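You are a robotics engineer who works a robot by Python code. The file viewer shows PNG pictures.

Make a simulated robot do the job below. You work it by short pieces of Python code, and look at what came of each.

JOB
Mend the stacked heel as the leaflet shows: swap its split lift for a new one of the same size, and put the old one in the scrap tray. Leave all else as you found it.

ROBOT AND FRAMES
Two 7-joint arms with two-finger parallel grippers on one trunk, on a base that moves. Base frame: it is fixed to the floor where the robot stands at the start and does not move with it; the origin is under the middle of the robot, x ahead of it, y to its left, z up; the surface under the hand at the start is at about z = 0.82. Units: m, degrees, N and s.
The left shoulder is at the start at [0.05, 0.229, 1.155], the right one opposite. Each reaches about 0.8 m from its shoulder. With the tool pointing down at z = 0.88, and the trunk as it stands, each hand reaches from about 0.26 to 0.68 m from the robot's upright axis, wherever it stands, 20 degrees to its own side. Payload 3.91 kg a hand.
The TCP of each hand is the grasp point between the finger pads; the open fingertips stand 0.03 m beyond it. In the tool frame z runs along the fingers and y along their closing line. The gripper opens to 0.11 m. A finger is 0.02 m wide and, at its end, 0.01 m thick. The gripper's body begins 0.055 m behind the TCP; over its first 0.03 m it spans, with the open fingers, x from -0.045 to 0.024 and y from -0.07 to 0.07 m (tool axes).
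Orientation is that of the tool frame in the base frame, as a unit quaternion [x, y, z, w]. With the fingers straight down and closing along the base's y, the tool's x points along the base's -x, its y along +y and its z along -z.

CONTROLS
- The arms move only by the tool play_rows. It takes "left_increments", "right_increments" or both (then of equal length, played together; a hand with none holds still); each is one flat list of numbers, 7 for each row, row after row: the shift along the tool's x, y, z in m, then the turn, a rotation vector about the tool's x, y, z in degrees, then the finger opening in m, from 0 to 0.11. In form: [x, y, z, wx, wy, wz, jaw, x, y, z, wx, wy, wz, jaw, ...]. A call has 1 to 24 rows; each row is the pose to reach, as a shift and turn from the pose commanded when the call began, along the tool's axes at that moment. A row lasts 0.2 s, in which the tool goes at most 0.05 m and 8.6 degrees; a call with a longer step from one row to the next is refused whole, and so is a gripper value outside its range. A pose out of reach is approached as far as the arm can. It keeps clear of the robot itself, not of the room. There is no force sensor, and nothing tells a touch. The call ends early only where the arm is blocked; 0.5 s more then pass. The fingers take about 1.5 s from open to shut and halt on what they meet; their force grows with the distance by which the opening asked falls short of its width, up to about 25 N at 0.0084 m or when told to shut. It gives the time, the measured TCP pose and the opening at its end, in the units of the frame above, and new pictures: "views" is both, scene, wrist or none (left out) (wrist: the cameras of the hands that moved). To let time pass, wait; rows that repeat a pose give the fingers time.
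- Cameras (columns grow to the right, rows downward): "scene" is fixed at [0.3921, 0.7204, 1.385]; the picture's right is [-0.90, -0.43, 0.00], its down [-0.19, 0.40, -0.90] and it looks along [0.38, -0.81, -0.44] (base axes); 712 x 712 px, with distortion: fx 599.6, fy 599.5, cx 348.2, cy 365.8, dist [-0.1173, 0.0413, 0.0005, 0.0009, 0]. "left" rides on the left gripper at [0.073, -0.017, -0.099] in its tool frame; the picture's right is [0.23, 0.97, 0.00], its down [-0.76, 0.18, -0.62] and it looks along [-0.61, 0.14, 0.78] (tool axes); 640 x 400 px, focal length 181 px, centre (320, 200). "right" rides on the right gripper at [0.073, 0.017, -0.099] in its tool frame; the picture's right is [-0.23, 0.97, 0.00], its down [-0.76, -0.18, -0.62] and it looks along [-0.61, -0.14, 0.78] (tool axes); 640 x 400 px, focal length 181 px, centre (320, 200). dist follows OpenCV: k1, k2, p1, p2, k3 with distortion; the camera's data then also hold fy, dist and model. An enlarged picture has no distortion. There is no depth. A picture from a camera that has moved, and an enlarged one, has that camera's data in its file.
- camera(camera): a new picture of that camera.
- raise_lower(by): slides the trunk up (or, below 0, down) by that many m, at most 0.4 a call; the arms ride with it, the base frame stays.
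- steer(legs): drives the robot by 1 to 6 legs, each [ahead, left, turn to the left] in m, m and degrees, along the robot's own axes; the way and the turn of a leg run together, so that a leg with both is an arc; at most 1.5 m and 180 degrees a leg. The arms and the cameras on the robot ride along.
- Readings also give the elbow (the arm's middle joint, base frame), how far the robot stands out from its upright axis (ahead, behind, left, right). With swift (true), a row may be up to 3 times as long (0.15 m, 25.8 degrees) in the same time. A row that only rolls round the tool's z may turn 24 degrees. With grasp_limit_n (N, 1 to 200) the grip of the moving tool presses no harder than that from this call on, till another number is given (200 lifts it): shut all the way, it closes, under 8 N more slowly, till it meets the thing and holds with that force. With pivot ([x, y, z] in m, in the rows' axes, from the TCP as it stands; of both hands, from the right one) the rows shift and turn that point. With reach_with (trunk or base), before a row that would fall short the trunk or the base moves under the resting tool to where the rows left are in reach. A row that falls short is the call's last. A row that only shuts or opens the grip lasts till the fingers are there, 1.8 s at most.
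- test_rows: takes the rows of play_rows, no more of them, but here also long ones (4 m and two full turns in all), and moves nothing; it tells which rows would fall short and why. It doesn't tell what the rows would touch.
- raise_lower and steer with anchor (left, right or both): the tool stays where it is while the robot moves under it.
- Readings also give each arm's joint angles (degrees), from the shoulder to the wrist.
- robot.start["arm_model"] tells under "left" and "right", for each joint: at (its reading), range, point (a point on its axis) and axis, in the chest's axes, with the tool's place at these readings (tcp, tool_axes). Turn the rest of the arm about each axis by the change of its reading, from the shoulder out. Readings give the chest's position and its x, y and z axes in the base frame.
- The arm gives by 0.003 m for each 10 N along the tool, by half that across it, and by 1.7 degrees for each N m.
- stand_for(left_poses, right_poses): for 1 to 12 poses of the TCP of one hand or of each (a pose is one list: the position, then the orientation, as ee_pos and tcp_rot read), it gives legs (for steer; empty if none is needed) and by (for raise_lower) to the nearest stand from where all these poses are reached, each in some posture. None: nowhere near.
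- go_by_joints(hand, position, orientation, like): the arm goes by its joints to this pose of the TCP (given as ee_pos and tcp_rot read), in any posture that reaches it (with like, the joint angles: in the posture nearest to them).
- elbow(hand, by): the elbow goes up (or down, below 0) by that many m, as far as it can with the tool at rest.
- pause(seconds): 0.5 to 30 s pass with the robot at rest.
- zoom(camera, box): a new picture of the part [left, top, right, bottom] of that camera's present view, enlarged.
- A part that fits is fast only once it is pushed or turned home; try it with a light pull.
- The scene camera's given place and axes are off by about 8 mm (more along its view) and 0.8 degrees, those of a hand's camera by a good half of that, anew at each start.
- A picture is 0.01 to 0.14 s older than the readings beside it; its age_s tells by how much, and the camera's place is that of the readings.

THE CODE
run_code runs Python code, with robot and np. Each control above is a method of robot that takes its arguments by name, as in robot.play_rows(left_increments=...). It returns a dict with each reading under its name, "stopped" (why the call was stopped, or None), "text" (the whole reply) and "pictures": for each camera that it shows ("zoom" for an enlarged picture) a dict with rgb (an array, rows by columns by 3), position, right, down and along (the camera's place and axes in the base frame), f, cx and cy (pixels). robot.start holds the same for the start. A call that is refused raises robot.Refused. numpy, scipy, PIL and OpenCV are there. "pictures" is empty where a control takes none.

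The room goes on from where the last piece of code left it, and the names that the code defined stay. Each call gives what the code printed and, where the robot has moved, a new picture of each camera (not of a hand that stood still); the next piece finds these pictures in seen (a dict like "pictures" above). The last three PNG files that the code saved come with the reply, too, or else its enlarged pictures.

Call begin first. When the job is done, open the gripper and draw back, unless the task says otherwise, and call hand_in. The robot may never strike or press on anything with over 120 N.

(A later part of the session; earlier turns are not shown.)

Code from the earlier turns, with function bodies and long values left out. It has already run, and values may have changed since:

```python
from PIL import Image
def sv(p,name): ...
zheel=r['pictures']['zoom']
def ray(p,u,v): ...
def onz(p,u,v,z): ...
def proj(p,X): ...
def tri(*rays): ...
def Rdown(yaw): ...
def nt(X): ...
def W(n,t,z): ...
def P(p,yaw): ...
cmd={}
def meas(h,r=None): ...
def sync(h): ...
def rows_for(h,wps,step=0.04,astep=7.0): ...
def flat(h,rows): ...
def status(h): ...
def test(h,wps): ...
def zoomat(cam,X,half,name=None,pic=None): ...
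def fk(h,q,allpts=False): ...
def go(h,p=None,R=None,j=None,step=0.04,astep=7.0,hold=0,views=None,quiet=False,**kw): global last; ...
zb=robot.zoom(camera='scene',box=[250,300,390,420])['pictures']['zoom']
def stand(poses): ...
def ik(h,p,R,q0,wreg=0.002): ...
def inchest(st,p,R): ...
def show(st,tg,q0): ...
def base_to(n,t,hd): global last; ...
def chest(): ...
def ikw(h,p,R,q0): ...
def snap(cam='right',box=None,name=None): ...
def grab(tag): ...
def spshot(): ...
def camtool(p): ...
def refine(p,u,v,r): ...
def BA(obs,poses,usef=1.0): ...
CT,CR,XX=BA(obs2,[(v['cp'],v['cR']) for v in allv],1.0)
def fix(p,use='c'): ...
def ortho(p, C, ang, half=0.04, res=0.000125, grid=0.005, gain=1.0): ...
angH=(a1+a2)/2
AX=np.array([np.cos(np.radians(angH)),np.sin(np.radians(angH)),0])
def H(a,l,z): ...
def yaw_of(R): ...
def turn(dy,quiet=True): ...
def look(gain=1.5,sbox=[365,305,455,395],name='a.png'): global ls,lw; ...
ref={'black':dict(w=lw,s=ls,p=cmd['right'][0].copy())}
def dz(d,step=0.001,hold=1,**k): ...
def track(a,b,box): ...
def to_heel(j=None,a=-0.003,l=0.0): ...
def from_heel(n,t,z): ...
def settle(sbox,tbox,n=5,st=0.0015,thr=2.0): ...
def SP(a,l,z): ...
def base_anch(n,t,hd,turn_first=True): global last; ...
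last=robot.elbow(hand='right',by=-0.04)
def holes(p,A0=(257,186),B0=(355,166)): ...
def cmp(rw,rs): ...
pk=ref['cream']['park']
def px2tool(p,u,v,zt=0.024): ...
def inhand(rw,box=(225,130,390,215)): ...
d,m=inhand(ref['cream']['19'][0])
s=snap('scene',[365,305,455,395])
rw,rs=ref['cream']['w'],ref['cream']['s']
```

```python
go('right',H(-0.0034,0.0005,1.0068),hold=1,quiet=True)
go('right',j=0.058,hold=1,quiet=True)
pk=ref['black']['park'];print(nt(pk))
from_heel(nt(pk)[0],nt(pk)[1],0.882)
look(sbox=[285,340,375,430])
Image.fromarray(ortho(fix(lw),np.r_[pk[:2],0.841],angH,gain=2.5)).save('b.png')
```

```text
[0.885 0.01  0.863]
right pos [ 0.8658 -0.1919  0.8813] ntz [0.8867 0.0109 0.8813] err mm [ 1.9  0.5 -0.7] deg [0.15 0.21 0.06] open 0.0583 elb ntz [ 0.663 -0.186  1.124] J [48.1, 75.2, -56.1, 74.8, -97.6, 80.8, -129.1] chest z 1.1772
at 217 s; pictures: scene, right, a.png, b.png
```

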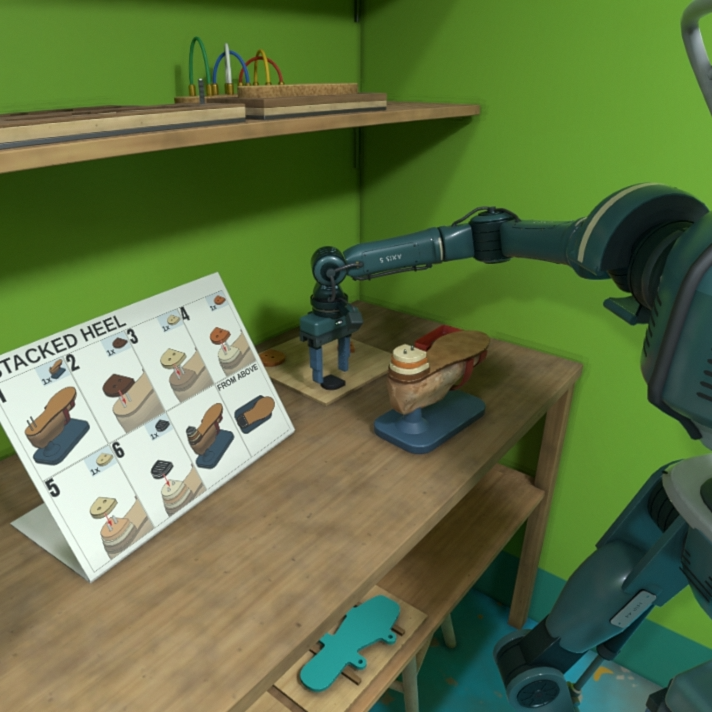

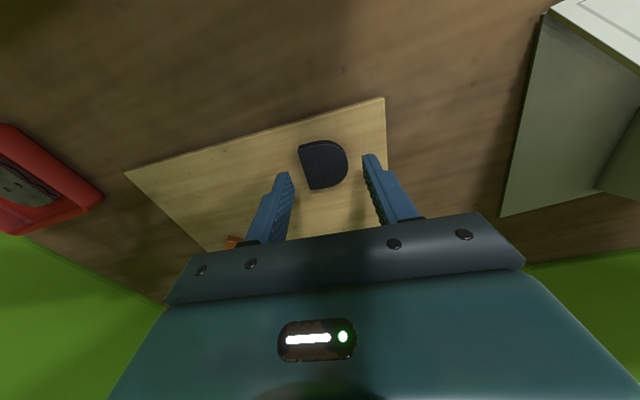

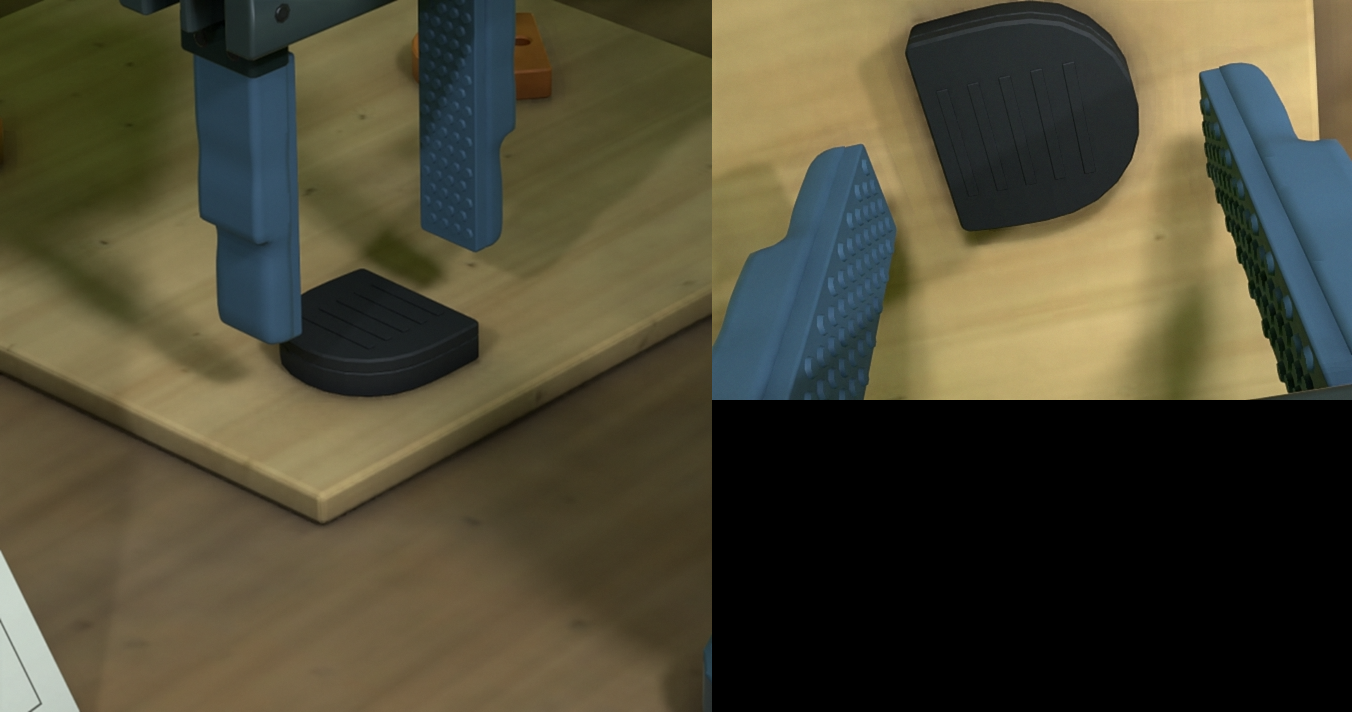

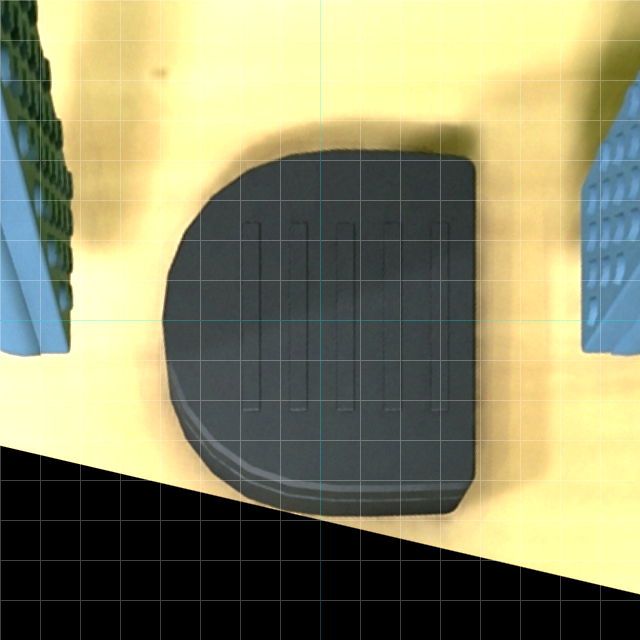

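```python
go('right',np.r_[pk[:2],0.8635],step=0.007,hold=1,j=0.052)
bb=(245,235,400,295)
d,m=inhand(ref['black']['up'],bb)
assert m>0.6 and np.linalg.norm(d)<0.003
if np.linalg.norm(d)>0.0004:
    go('right',cmd['right'][0]+cmd['right'][1].apply(d),hold=2,quiet=True);inhand(ref['black']['up'],bb)
go('right',j=0.0,hold=2)
dz(0.03,step=0.006,quiet=True)
d,m=inhand(ref['black']['up'],bb)
assert 0.038<last['right_opening']<0.041
to_heel(a=-0.003,l=0.0005)
go('right',H(-0.003,0.0005,1.0285),step=0.005,hold=2)
look();rw,rs=ref['black']['w'],ref['black']['s'];cmp(rw,rs)
print('piece',track(rs,ls,(325,270,475,365)),'hand',track(rs,ls,(185,100,320,380)));inhand(ref['black']['up'],bb)
```

```text
right pos [ 0.8647 -0.1916  0.8631] ntz [0.8856 0.0109 0.8631] err mm [ 0.8  0.8 -0.4] deg [0.15 0.21 0.17] open 0.0523 elb ntz [ 0.664 -0.185  1.118] J [46.6, 74.1, -56.7, 73.4, -97.8, 78.4, -129.5] chest z 1.1772
inhand (0.2, 2.4, 0.94) [-0.57 -0.08 -0.  ]
inhand (-0.3, 3.5, 0.93) [-0.8  -0.23 -0.  ]
right pos [ 0.8661 -0.1921  0.8628] ntz [0.8871 0.0108 0.8628] err mm [ 1.7  0.5 -0.7] deg [0.15 0.21 0.17] open 0.0391 elb ntz [ 0.666 -0.183  1.114] J [46.7, 73.9, -56.7, 72.9, -97.9, 78.5, -129.8] chest z 1.1772
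inhand (-0.8, -4.0, 0.98) [ 0.96  0.05 -0.  ]
right pos [ 0.6759 -0.0902  1.0485] ntz [0.6786 0.0665 1.0485] err mm [ 1.5 -0.7 -1.5] deg [0.15 0.21 0.17] open 0.0391 elb ntz [ 0.647 -0.226  1.171] J [58.3, 86.0, -44.1, 125.6, -83.2, 102.7, -86.7] chest z 1.1772
right pos [ 0.6754 -0.0902  1.0274] ntz [0.6782 0.0664 1.0274] err mm [ 1.  -0.7 -1.1] deg [0.26 0.19 0.17] open 0.0391 elb ntz [ 0.648 -0.227  1.17 ] J [55.5, 86.9, -46.1, 126.3, -85.6, 98.6, -87.2] chest z 1.1772
piece (-3.4, -46.6, 0.96) hand (-4.3, -48.8, 0.97)
inhand (-20.1, 32.0, 0.92) [-6.77 -5.42 -0.  ]
at 227 s; pictures: scene, right, a.png, b.png
```

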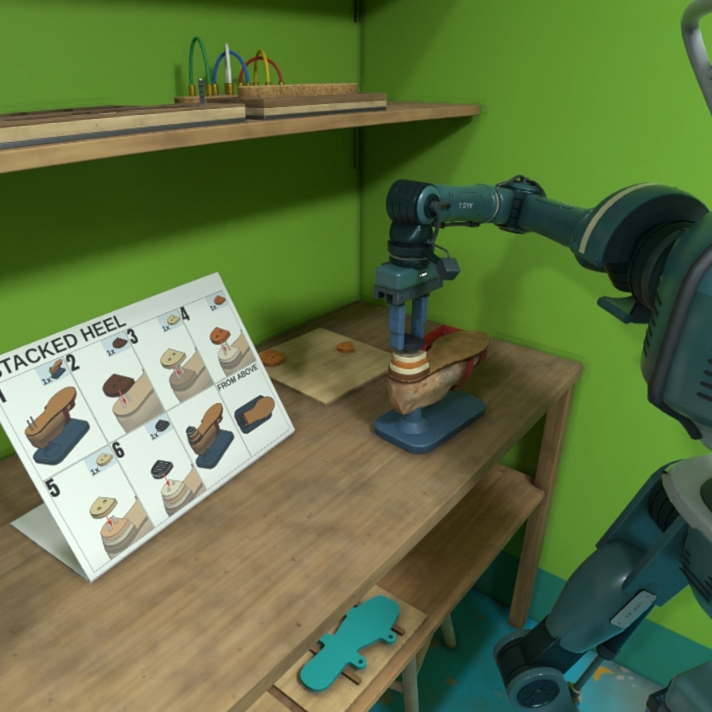

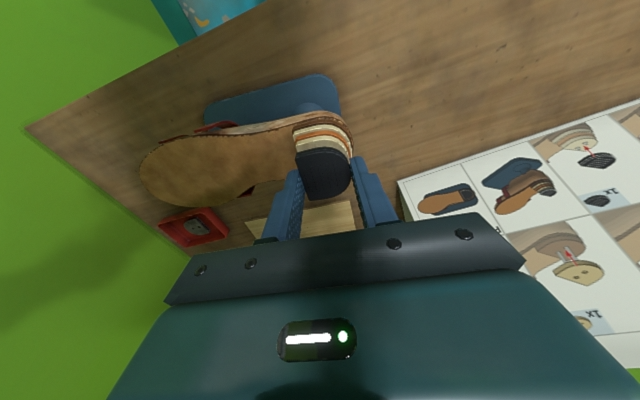

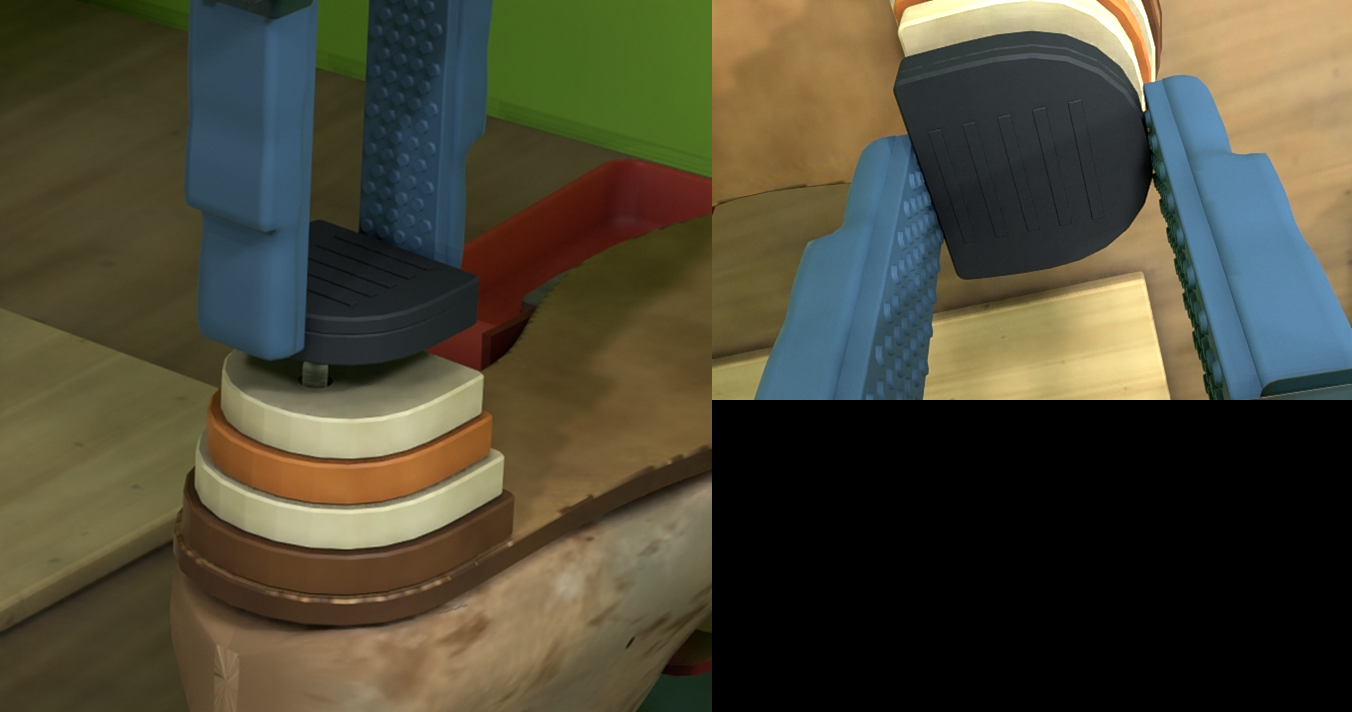

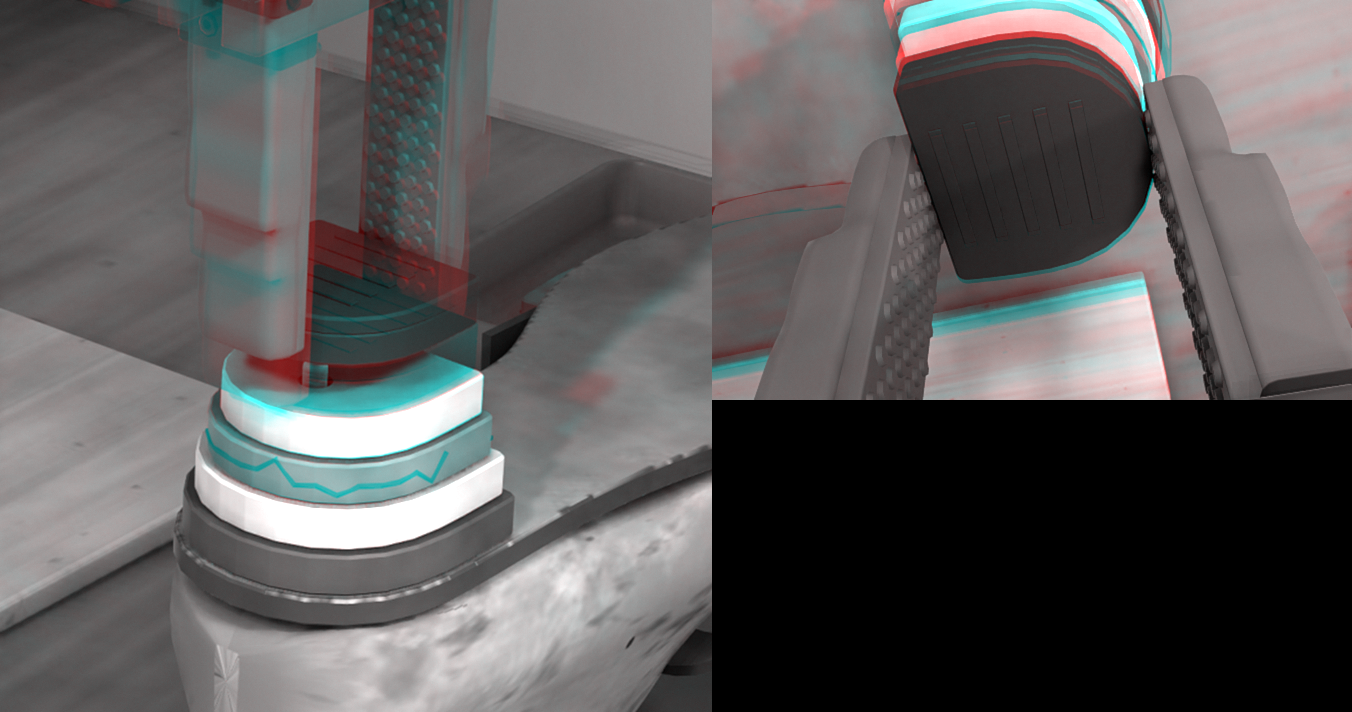

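```python
w=snap(box=[260,110,400,197])
Image.fromarray(np.hstack([ortho(fix(w),H(0,0,0.9845),angH,gain=1.2),ortho(fix(lw),H(0,0,1.0065),angH,gain=2.2)])).save('a.png')
```

```text
at 227 s; pictures: a.png
```

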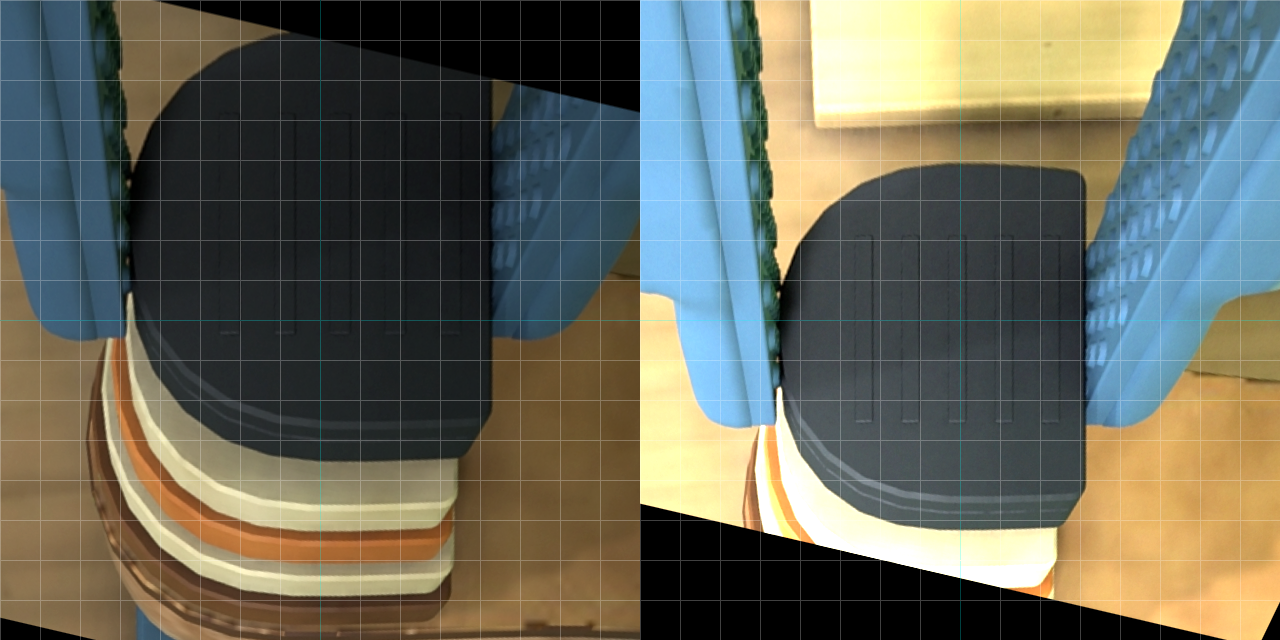

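```python
go('right',H(-0.0027,0.0005,1.0275),hold=1,quiet=True)
go('right',H(-0.0027,0.0005,1.021),step=0.001,hold=1)
look(name='c.png')
settle([365,305,455,395],(180,130,300,380),n=5,st=0.0012,thr=2.0)
look();rw,rs=ref['black']['w'],ref['black']['s'];cmp(rw,rs)
print('piece',track(rs,ls,(330,290,470,400)),'heel',track(rs,ls,(180,520,520,630)))
```

```text
right pos [ 0.6753 -0.0898  1.0204] ntz [0.678  0.0668 1.0204] err mm [ 1.   0.  -0.6] deg [0.13 0.09 0.17] open 0.0391 elb ntz [ 0.641 -0.23   1.171] J [54.5, 87.3, -46.7, 126.6, -86.4, 97.1, -87.3] chest z 1.1772
1.0198 [0.6749, -0.0914, 1.0203] (0.8, 1.6, 0.99)
1.0186 [0.6758, -0.0896, 1.0187] (0.4, 7.5, 0.93)
1.0174 [0.6756, -0.0909, 1.018] (0.7, 12.6, 0.91)
1.0162 [0.6757, -0.0909, 1.0182] (0.3, 11.8, 0.91)
piece (-0.7, 2.1, 0.99) heel (-0.0, -0.0, 1.0)
at 231 s; pictures: scene, right, c.png, a.png, b.png
```

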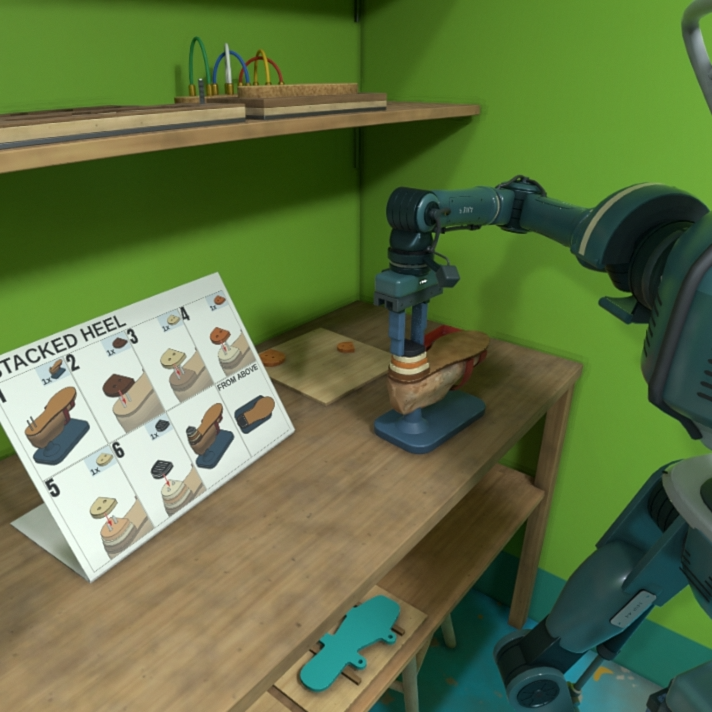

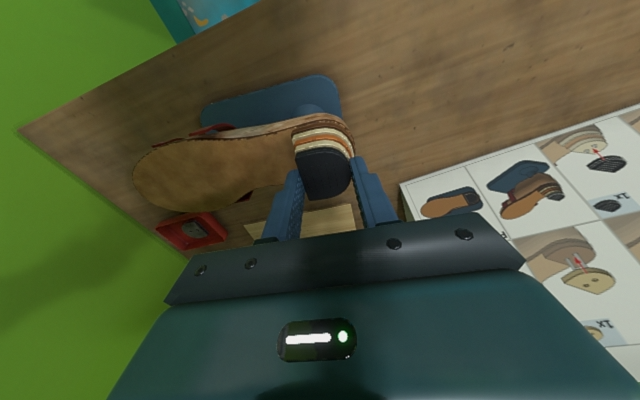

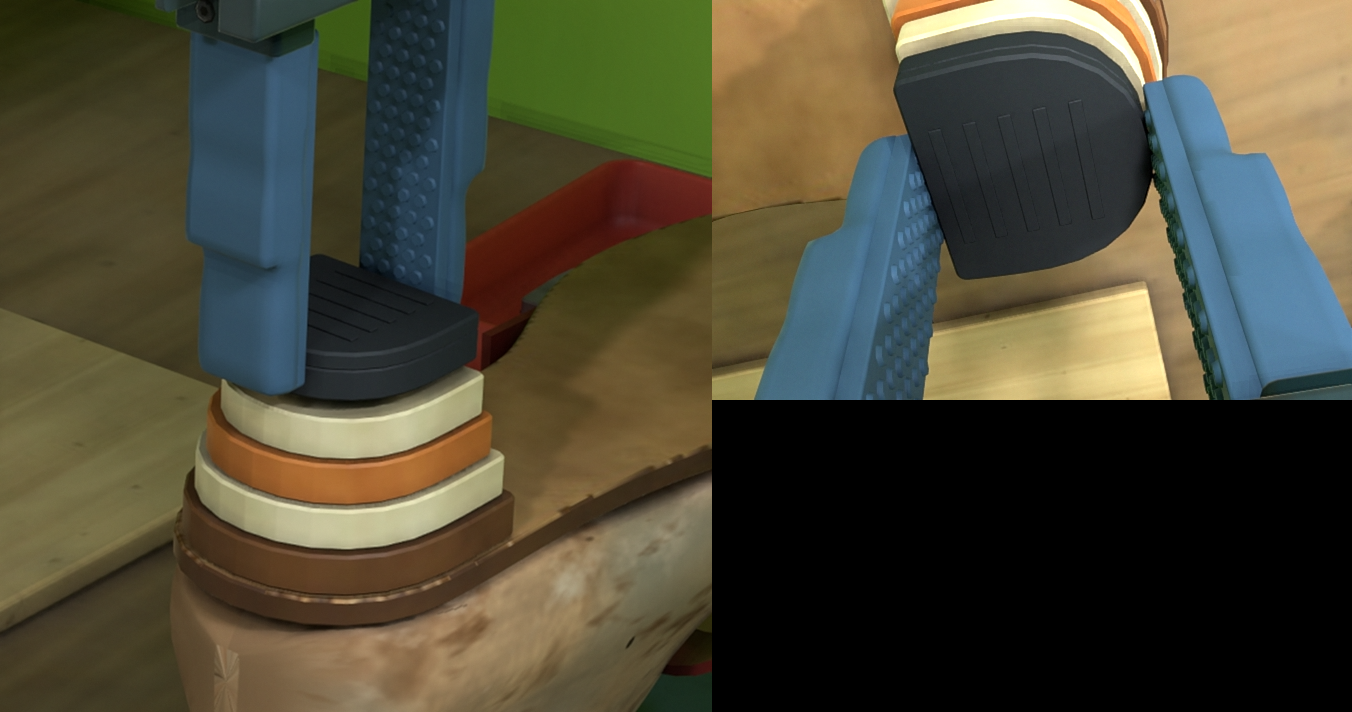

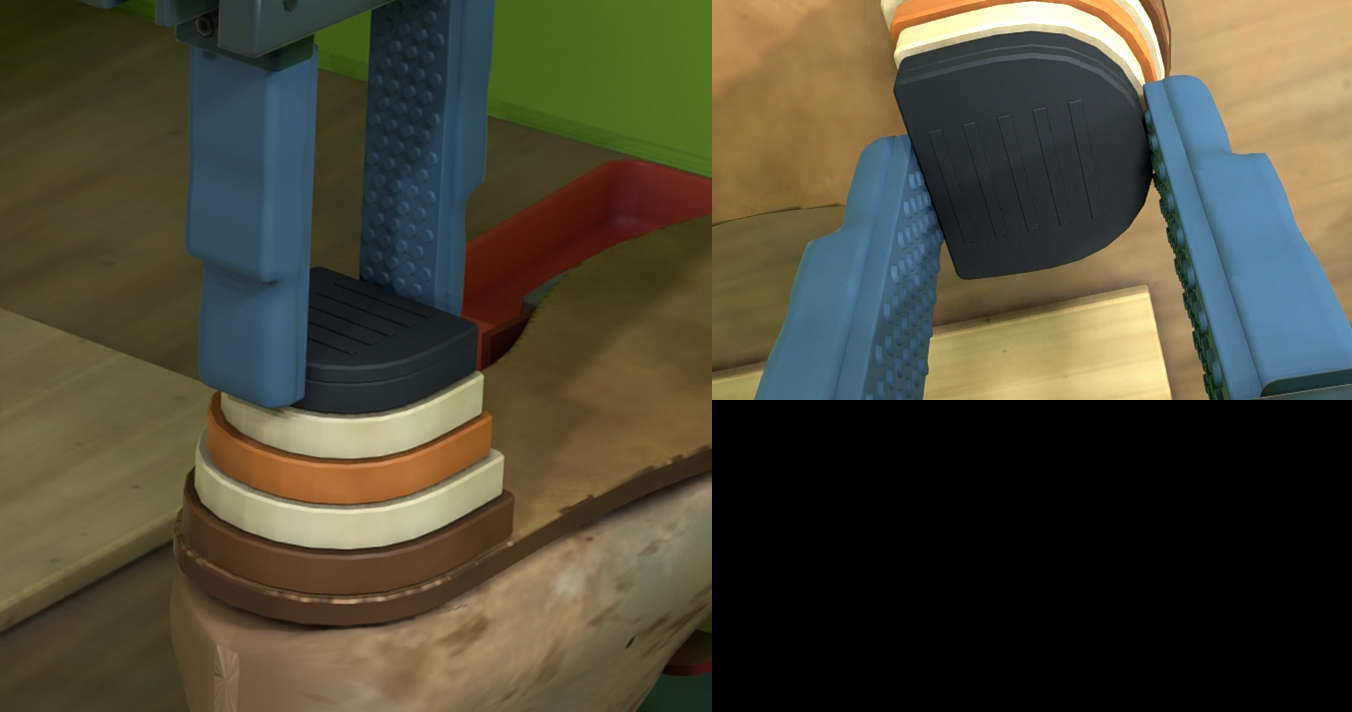

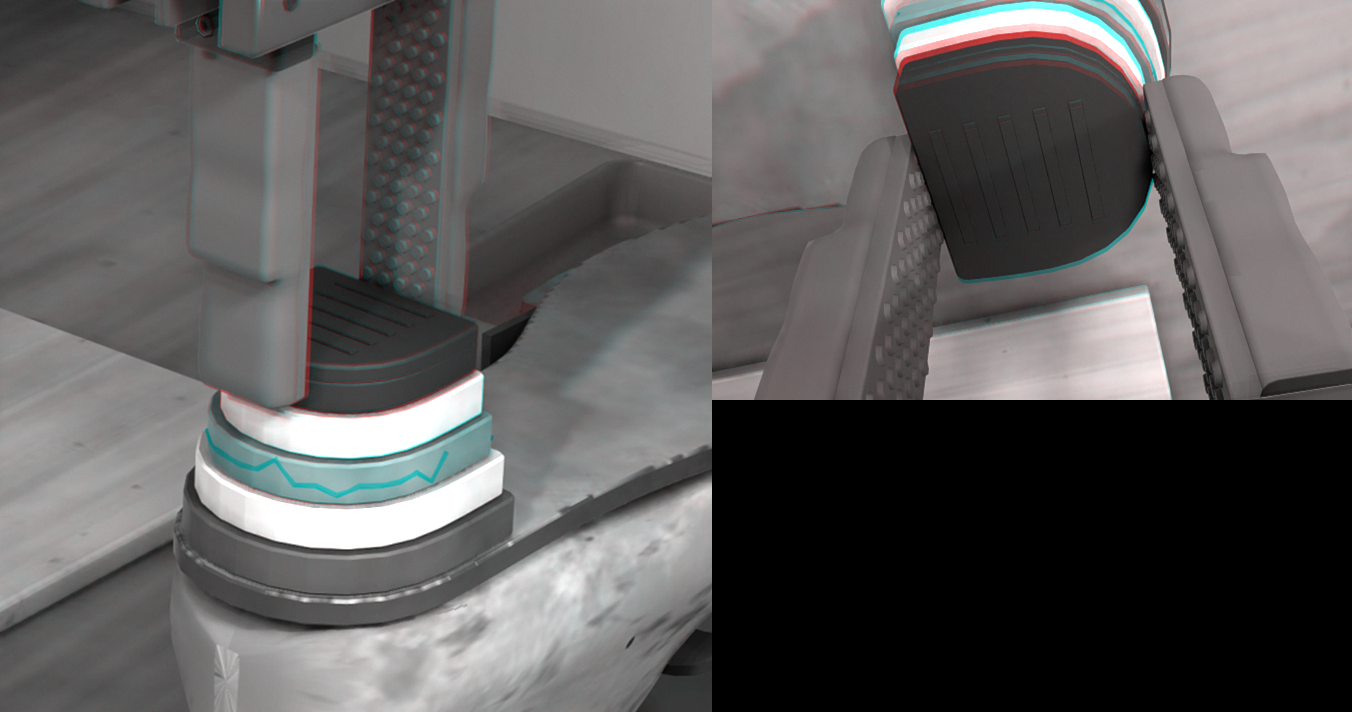

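```python
s0=ls
def chk(t):
    s=snap('scene',[365,305,455,395]);print(t,round(cmd['right'][0][2],4),last['right_ee_pos'],'piece',track(s0,s,(330,290,470,400)),'hand',track(s0,s,(180,60,320,300)),'heel',track(s0,s,(180,520,520,630)));return s
dz(-0.003,hold=3,quiet=True);chk('press')
go('right',H(-0.0027,0.0005,1.018),step=0.001,hold=2,quiet=True);chk('neutral')
dz(0.001,hold=2,quiet=True);chk('pull1')
dz(0.001,hold=2,quiet=True);s=chk('pull2');sv(s,'a.png')
```

```text
press 1.0132 [0.6757, -0.0909, 1.0183] piece (-0.1, -0.3, 0.99) hand (-0.0, -0.5, 0.99) heel (-0.0, -0.0, 1.0)
neutral 1.018 [0.6762, -0.0896, 1.0183] piece (1.3, -1.6, 0.98) hand (-0.6, -2.1, 0.99) heel (-0.0, -0.0, 1.0)
pull1 1.019 [0.6762, -0.0896, 1.0183] piece (1.3, -1.6, 0.98) hand (-0.7, -2.1, 0.99) heel (-0.0, -0.0, 1.0)
pull2 1.02 [0.6762, -0.0896, 1.0183] piece (1.3, -1.6, 0.98) hand (-0.7, -2.2, 0.99) heel (0.0, -0.0, 1.0)
at 235 s; pictures: scene, a.png
```

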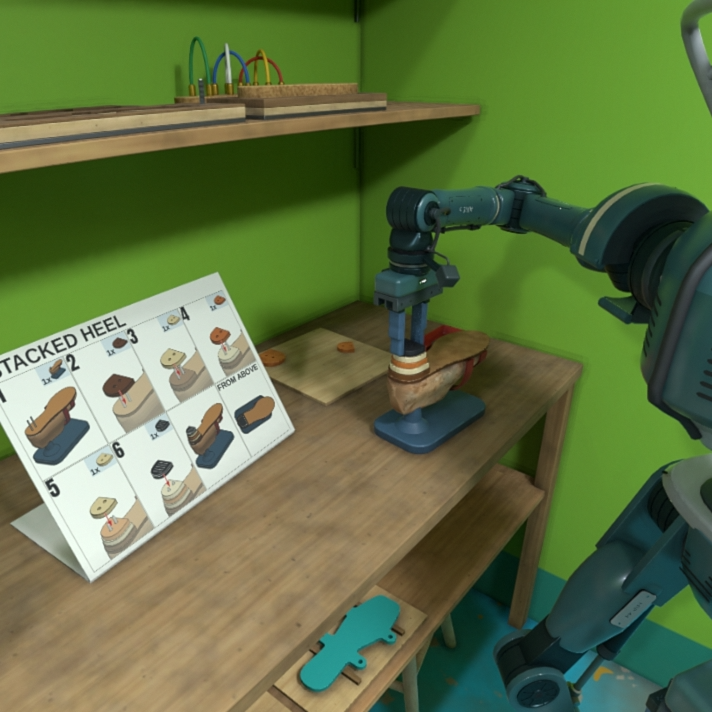

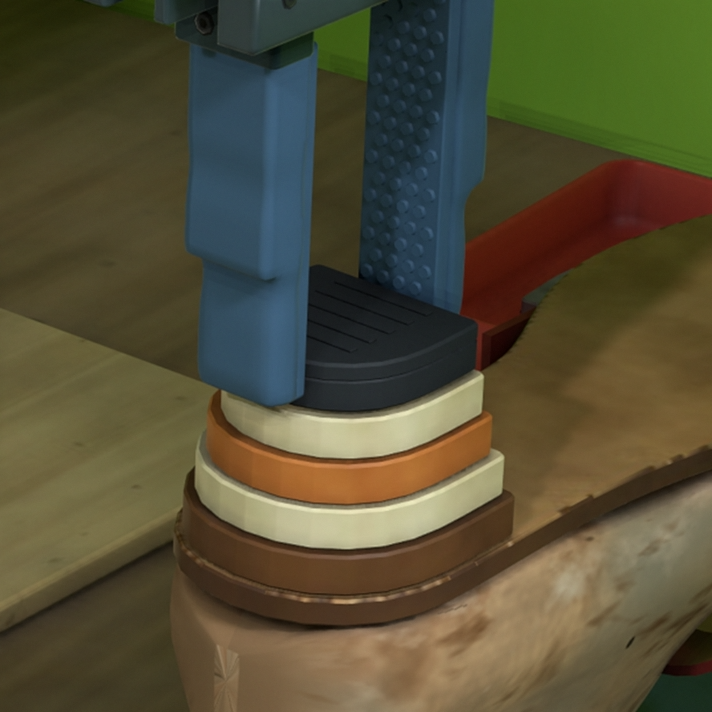

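```python
go('right',H(-0.0027,0.0005,1.0178),step=0.001,hold=2,quiet=True)
go('right',j=0.07,hold=2,quiet=True)
go('right',H(-0.003,0,1.06),step=0.01,hold=1,j=0.07)
go('right',j=0.11,hold=1,quiet=True)
w=snap(box=[160,60,480,260]);sv(w,'c.png')
go('right',W(0.64,0.10,1.12),step=0.02,hold=1)
fz=robot.zoom(camera='scene',box=[375,325,445,395])['pictures']['zoom']
Image.fromarray(np.hstack([zheel['rgb'],fz['rgb']])).save('a.png')
print('top',track(zheel,fz,(190,130,520,330)),'base',track(zheel,fz,(120,480,560,620)))
fb=robot.zoom(camera='scene',box=[250,300,390,420])['pictures']['zoom']
Image.fromarray(np.hstack([zb['rgb'],fb['rgb']])).save('b.png')
```

```text
right pos [ 0.6748 -0.0897  1.0592] ntz [0.6775 0.0668 1.0592] err mm [ 0.8 -0.3 -0.8] deg [-0.   -0.    0.06] open 0.0703 elb ntz [ 0.647 -0.225  1.168] J [58.8, 85.2, -42.3, 125.3, -82.2, 104.8, -86.1] chest z 1.1776
right pos [ 0.6476 -0.049   1.1189] ntz [0.6417 0.1002 1.1189] err mm [ 1.7 -0.2 -1.1] deg [-0.   -0.    0.06] open 0.11 elb ntz [ 0.679 -0.163  1.174] J [80.0, 73.3, -50.0, 124.6, -74.0, 116.4, -72.0] chest z 1.1776
top (0.7, 0.1, 0.94) base (0.1, 0.0, 0.99)
at 241 s; pictures: scene, right, c.png, a.png, b.png
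```

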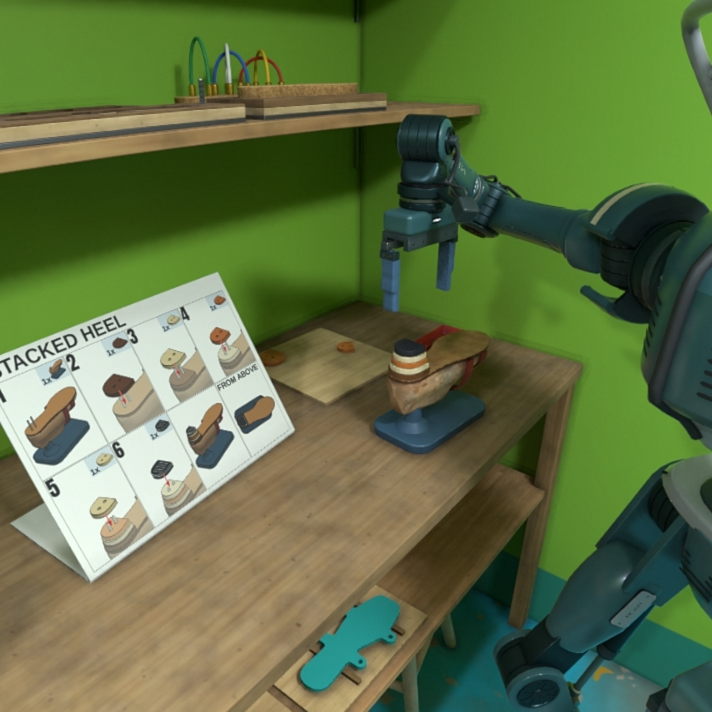

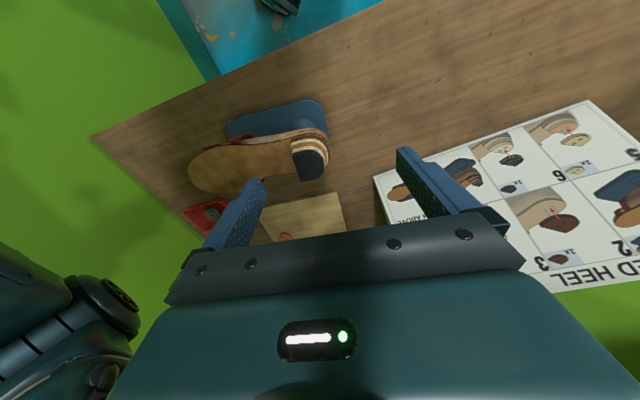

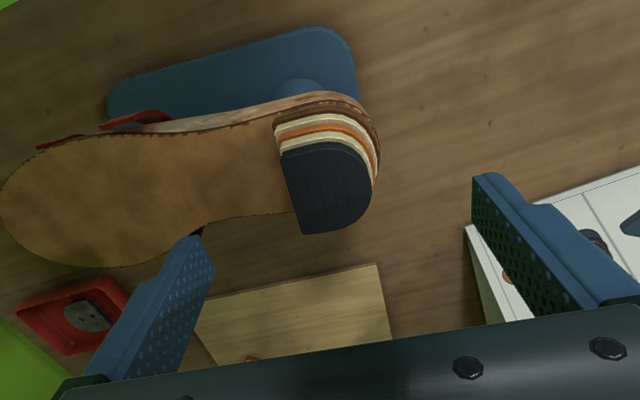

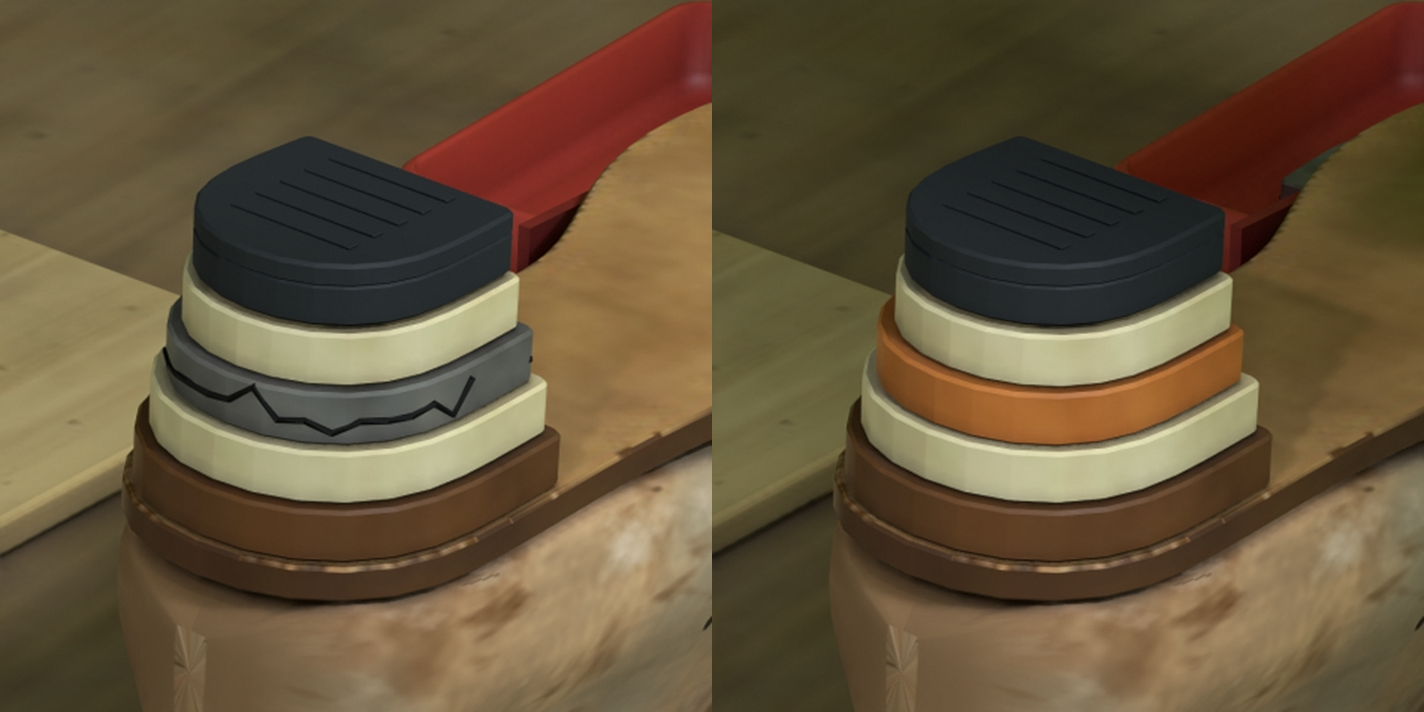

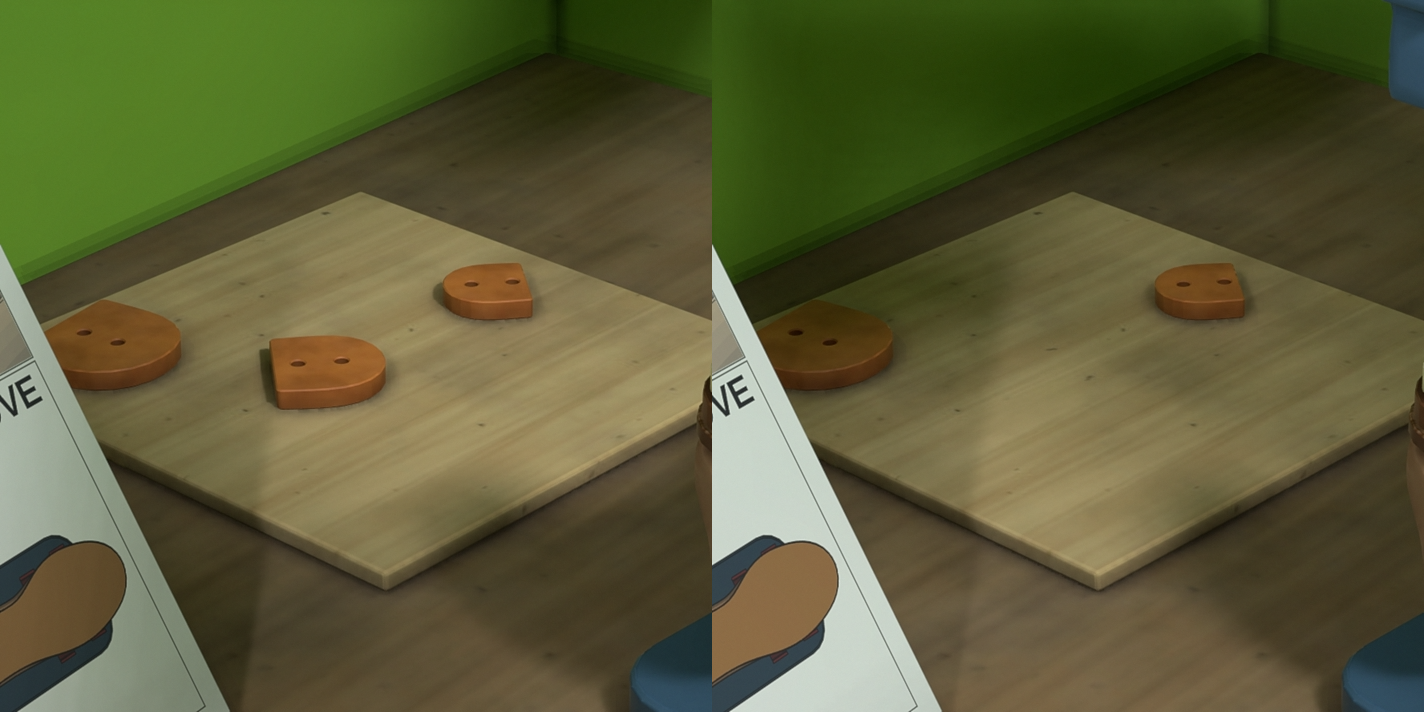

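```python
base_to(0.05,0.14,35)
last=robot.pause(seconds=2)
fz2=robot.zoom(camera='scene',box=[375,325,445,395])['pictures']['zoom'];sv(fz2,'a.png')
print('top',track(zheel,fz2,(190,130,520,330)),last['right_opening'],last['left_opening'])
```

```text
None [0.0808, 0.1177, 35.0] [0.0515 0.1361 1.1774] [0.389, 0.295, 0.6, 0.591]
top (0.9, 0.2, 0.96) 0.11 0.1099
at 245 s; pictures: scene, right, left, a.png
```

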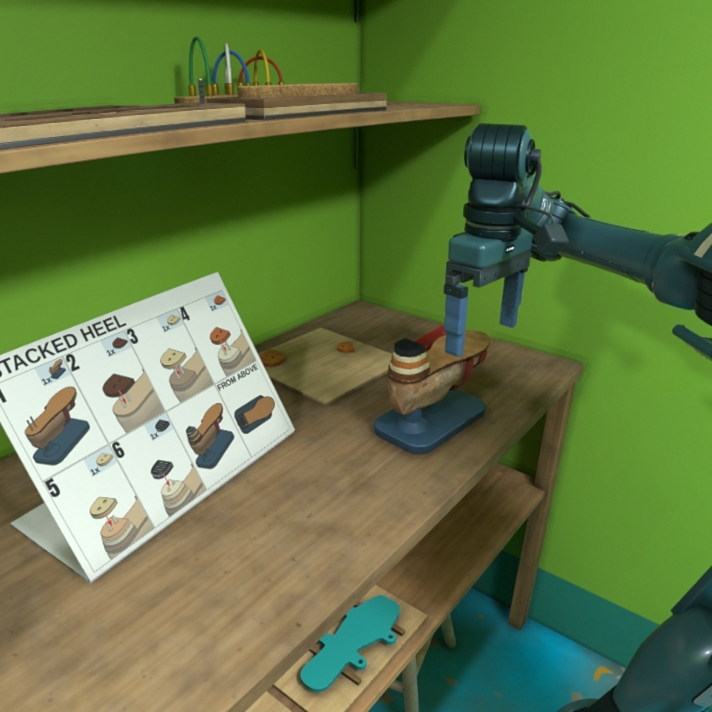

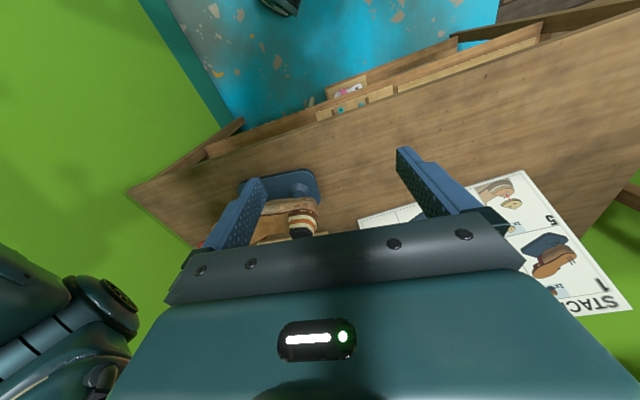

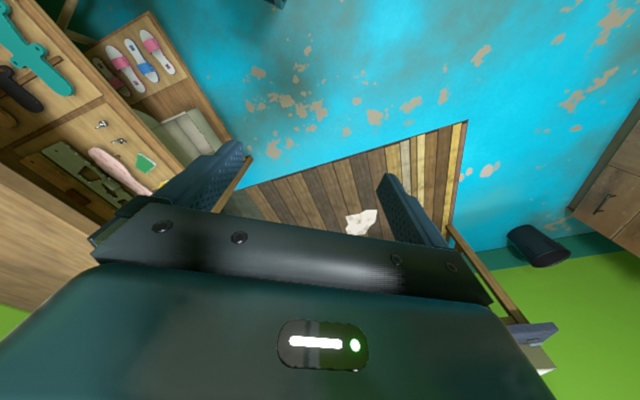

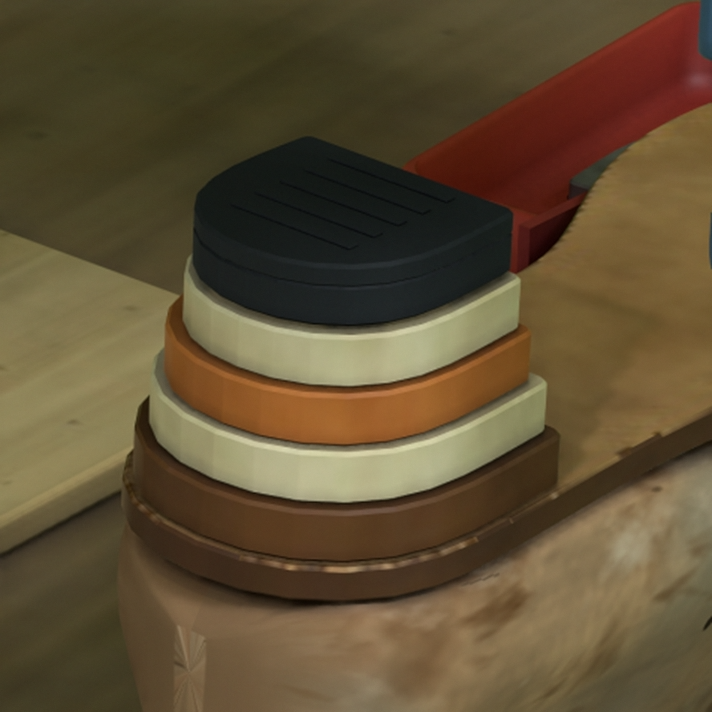

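Request:
hand_in()

```text
Handed in.
```

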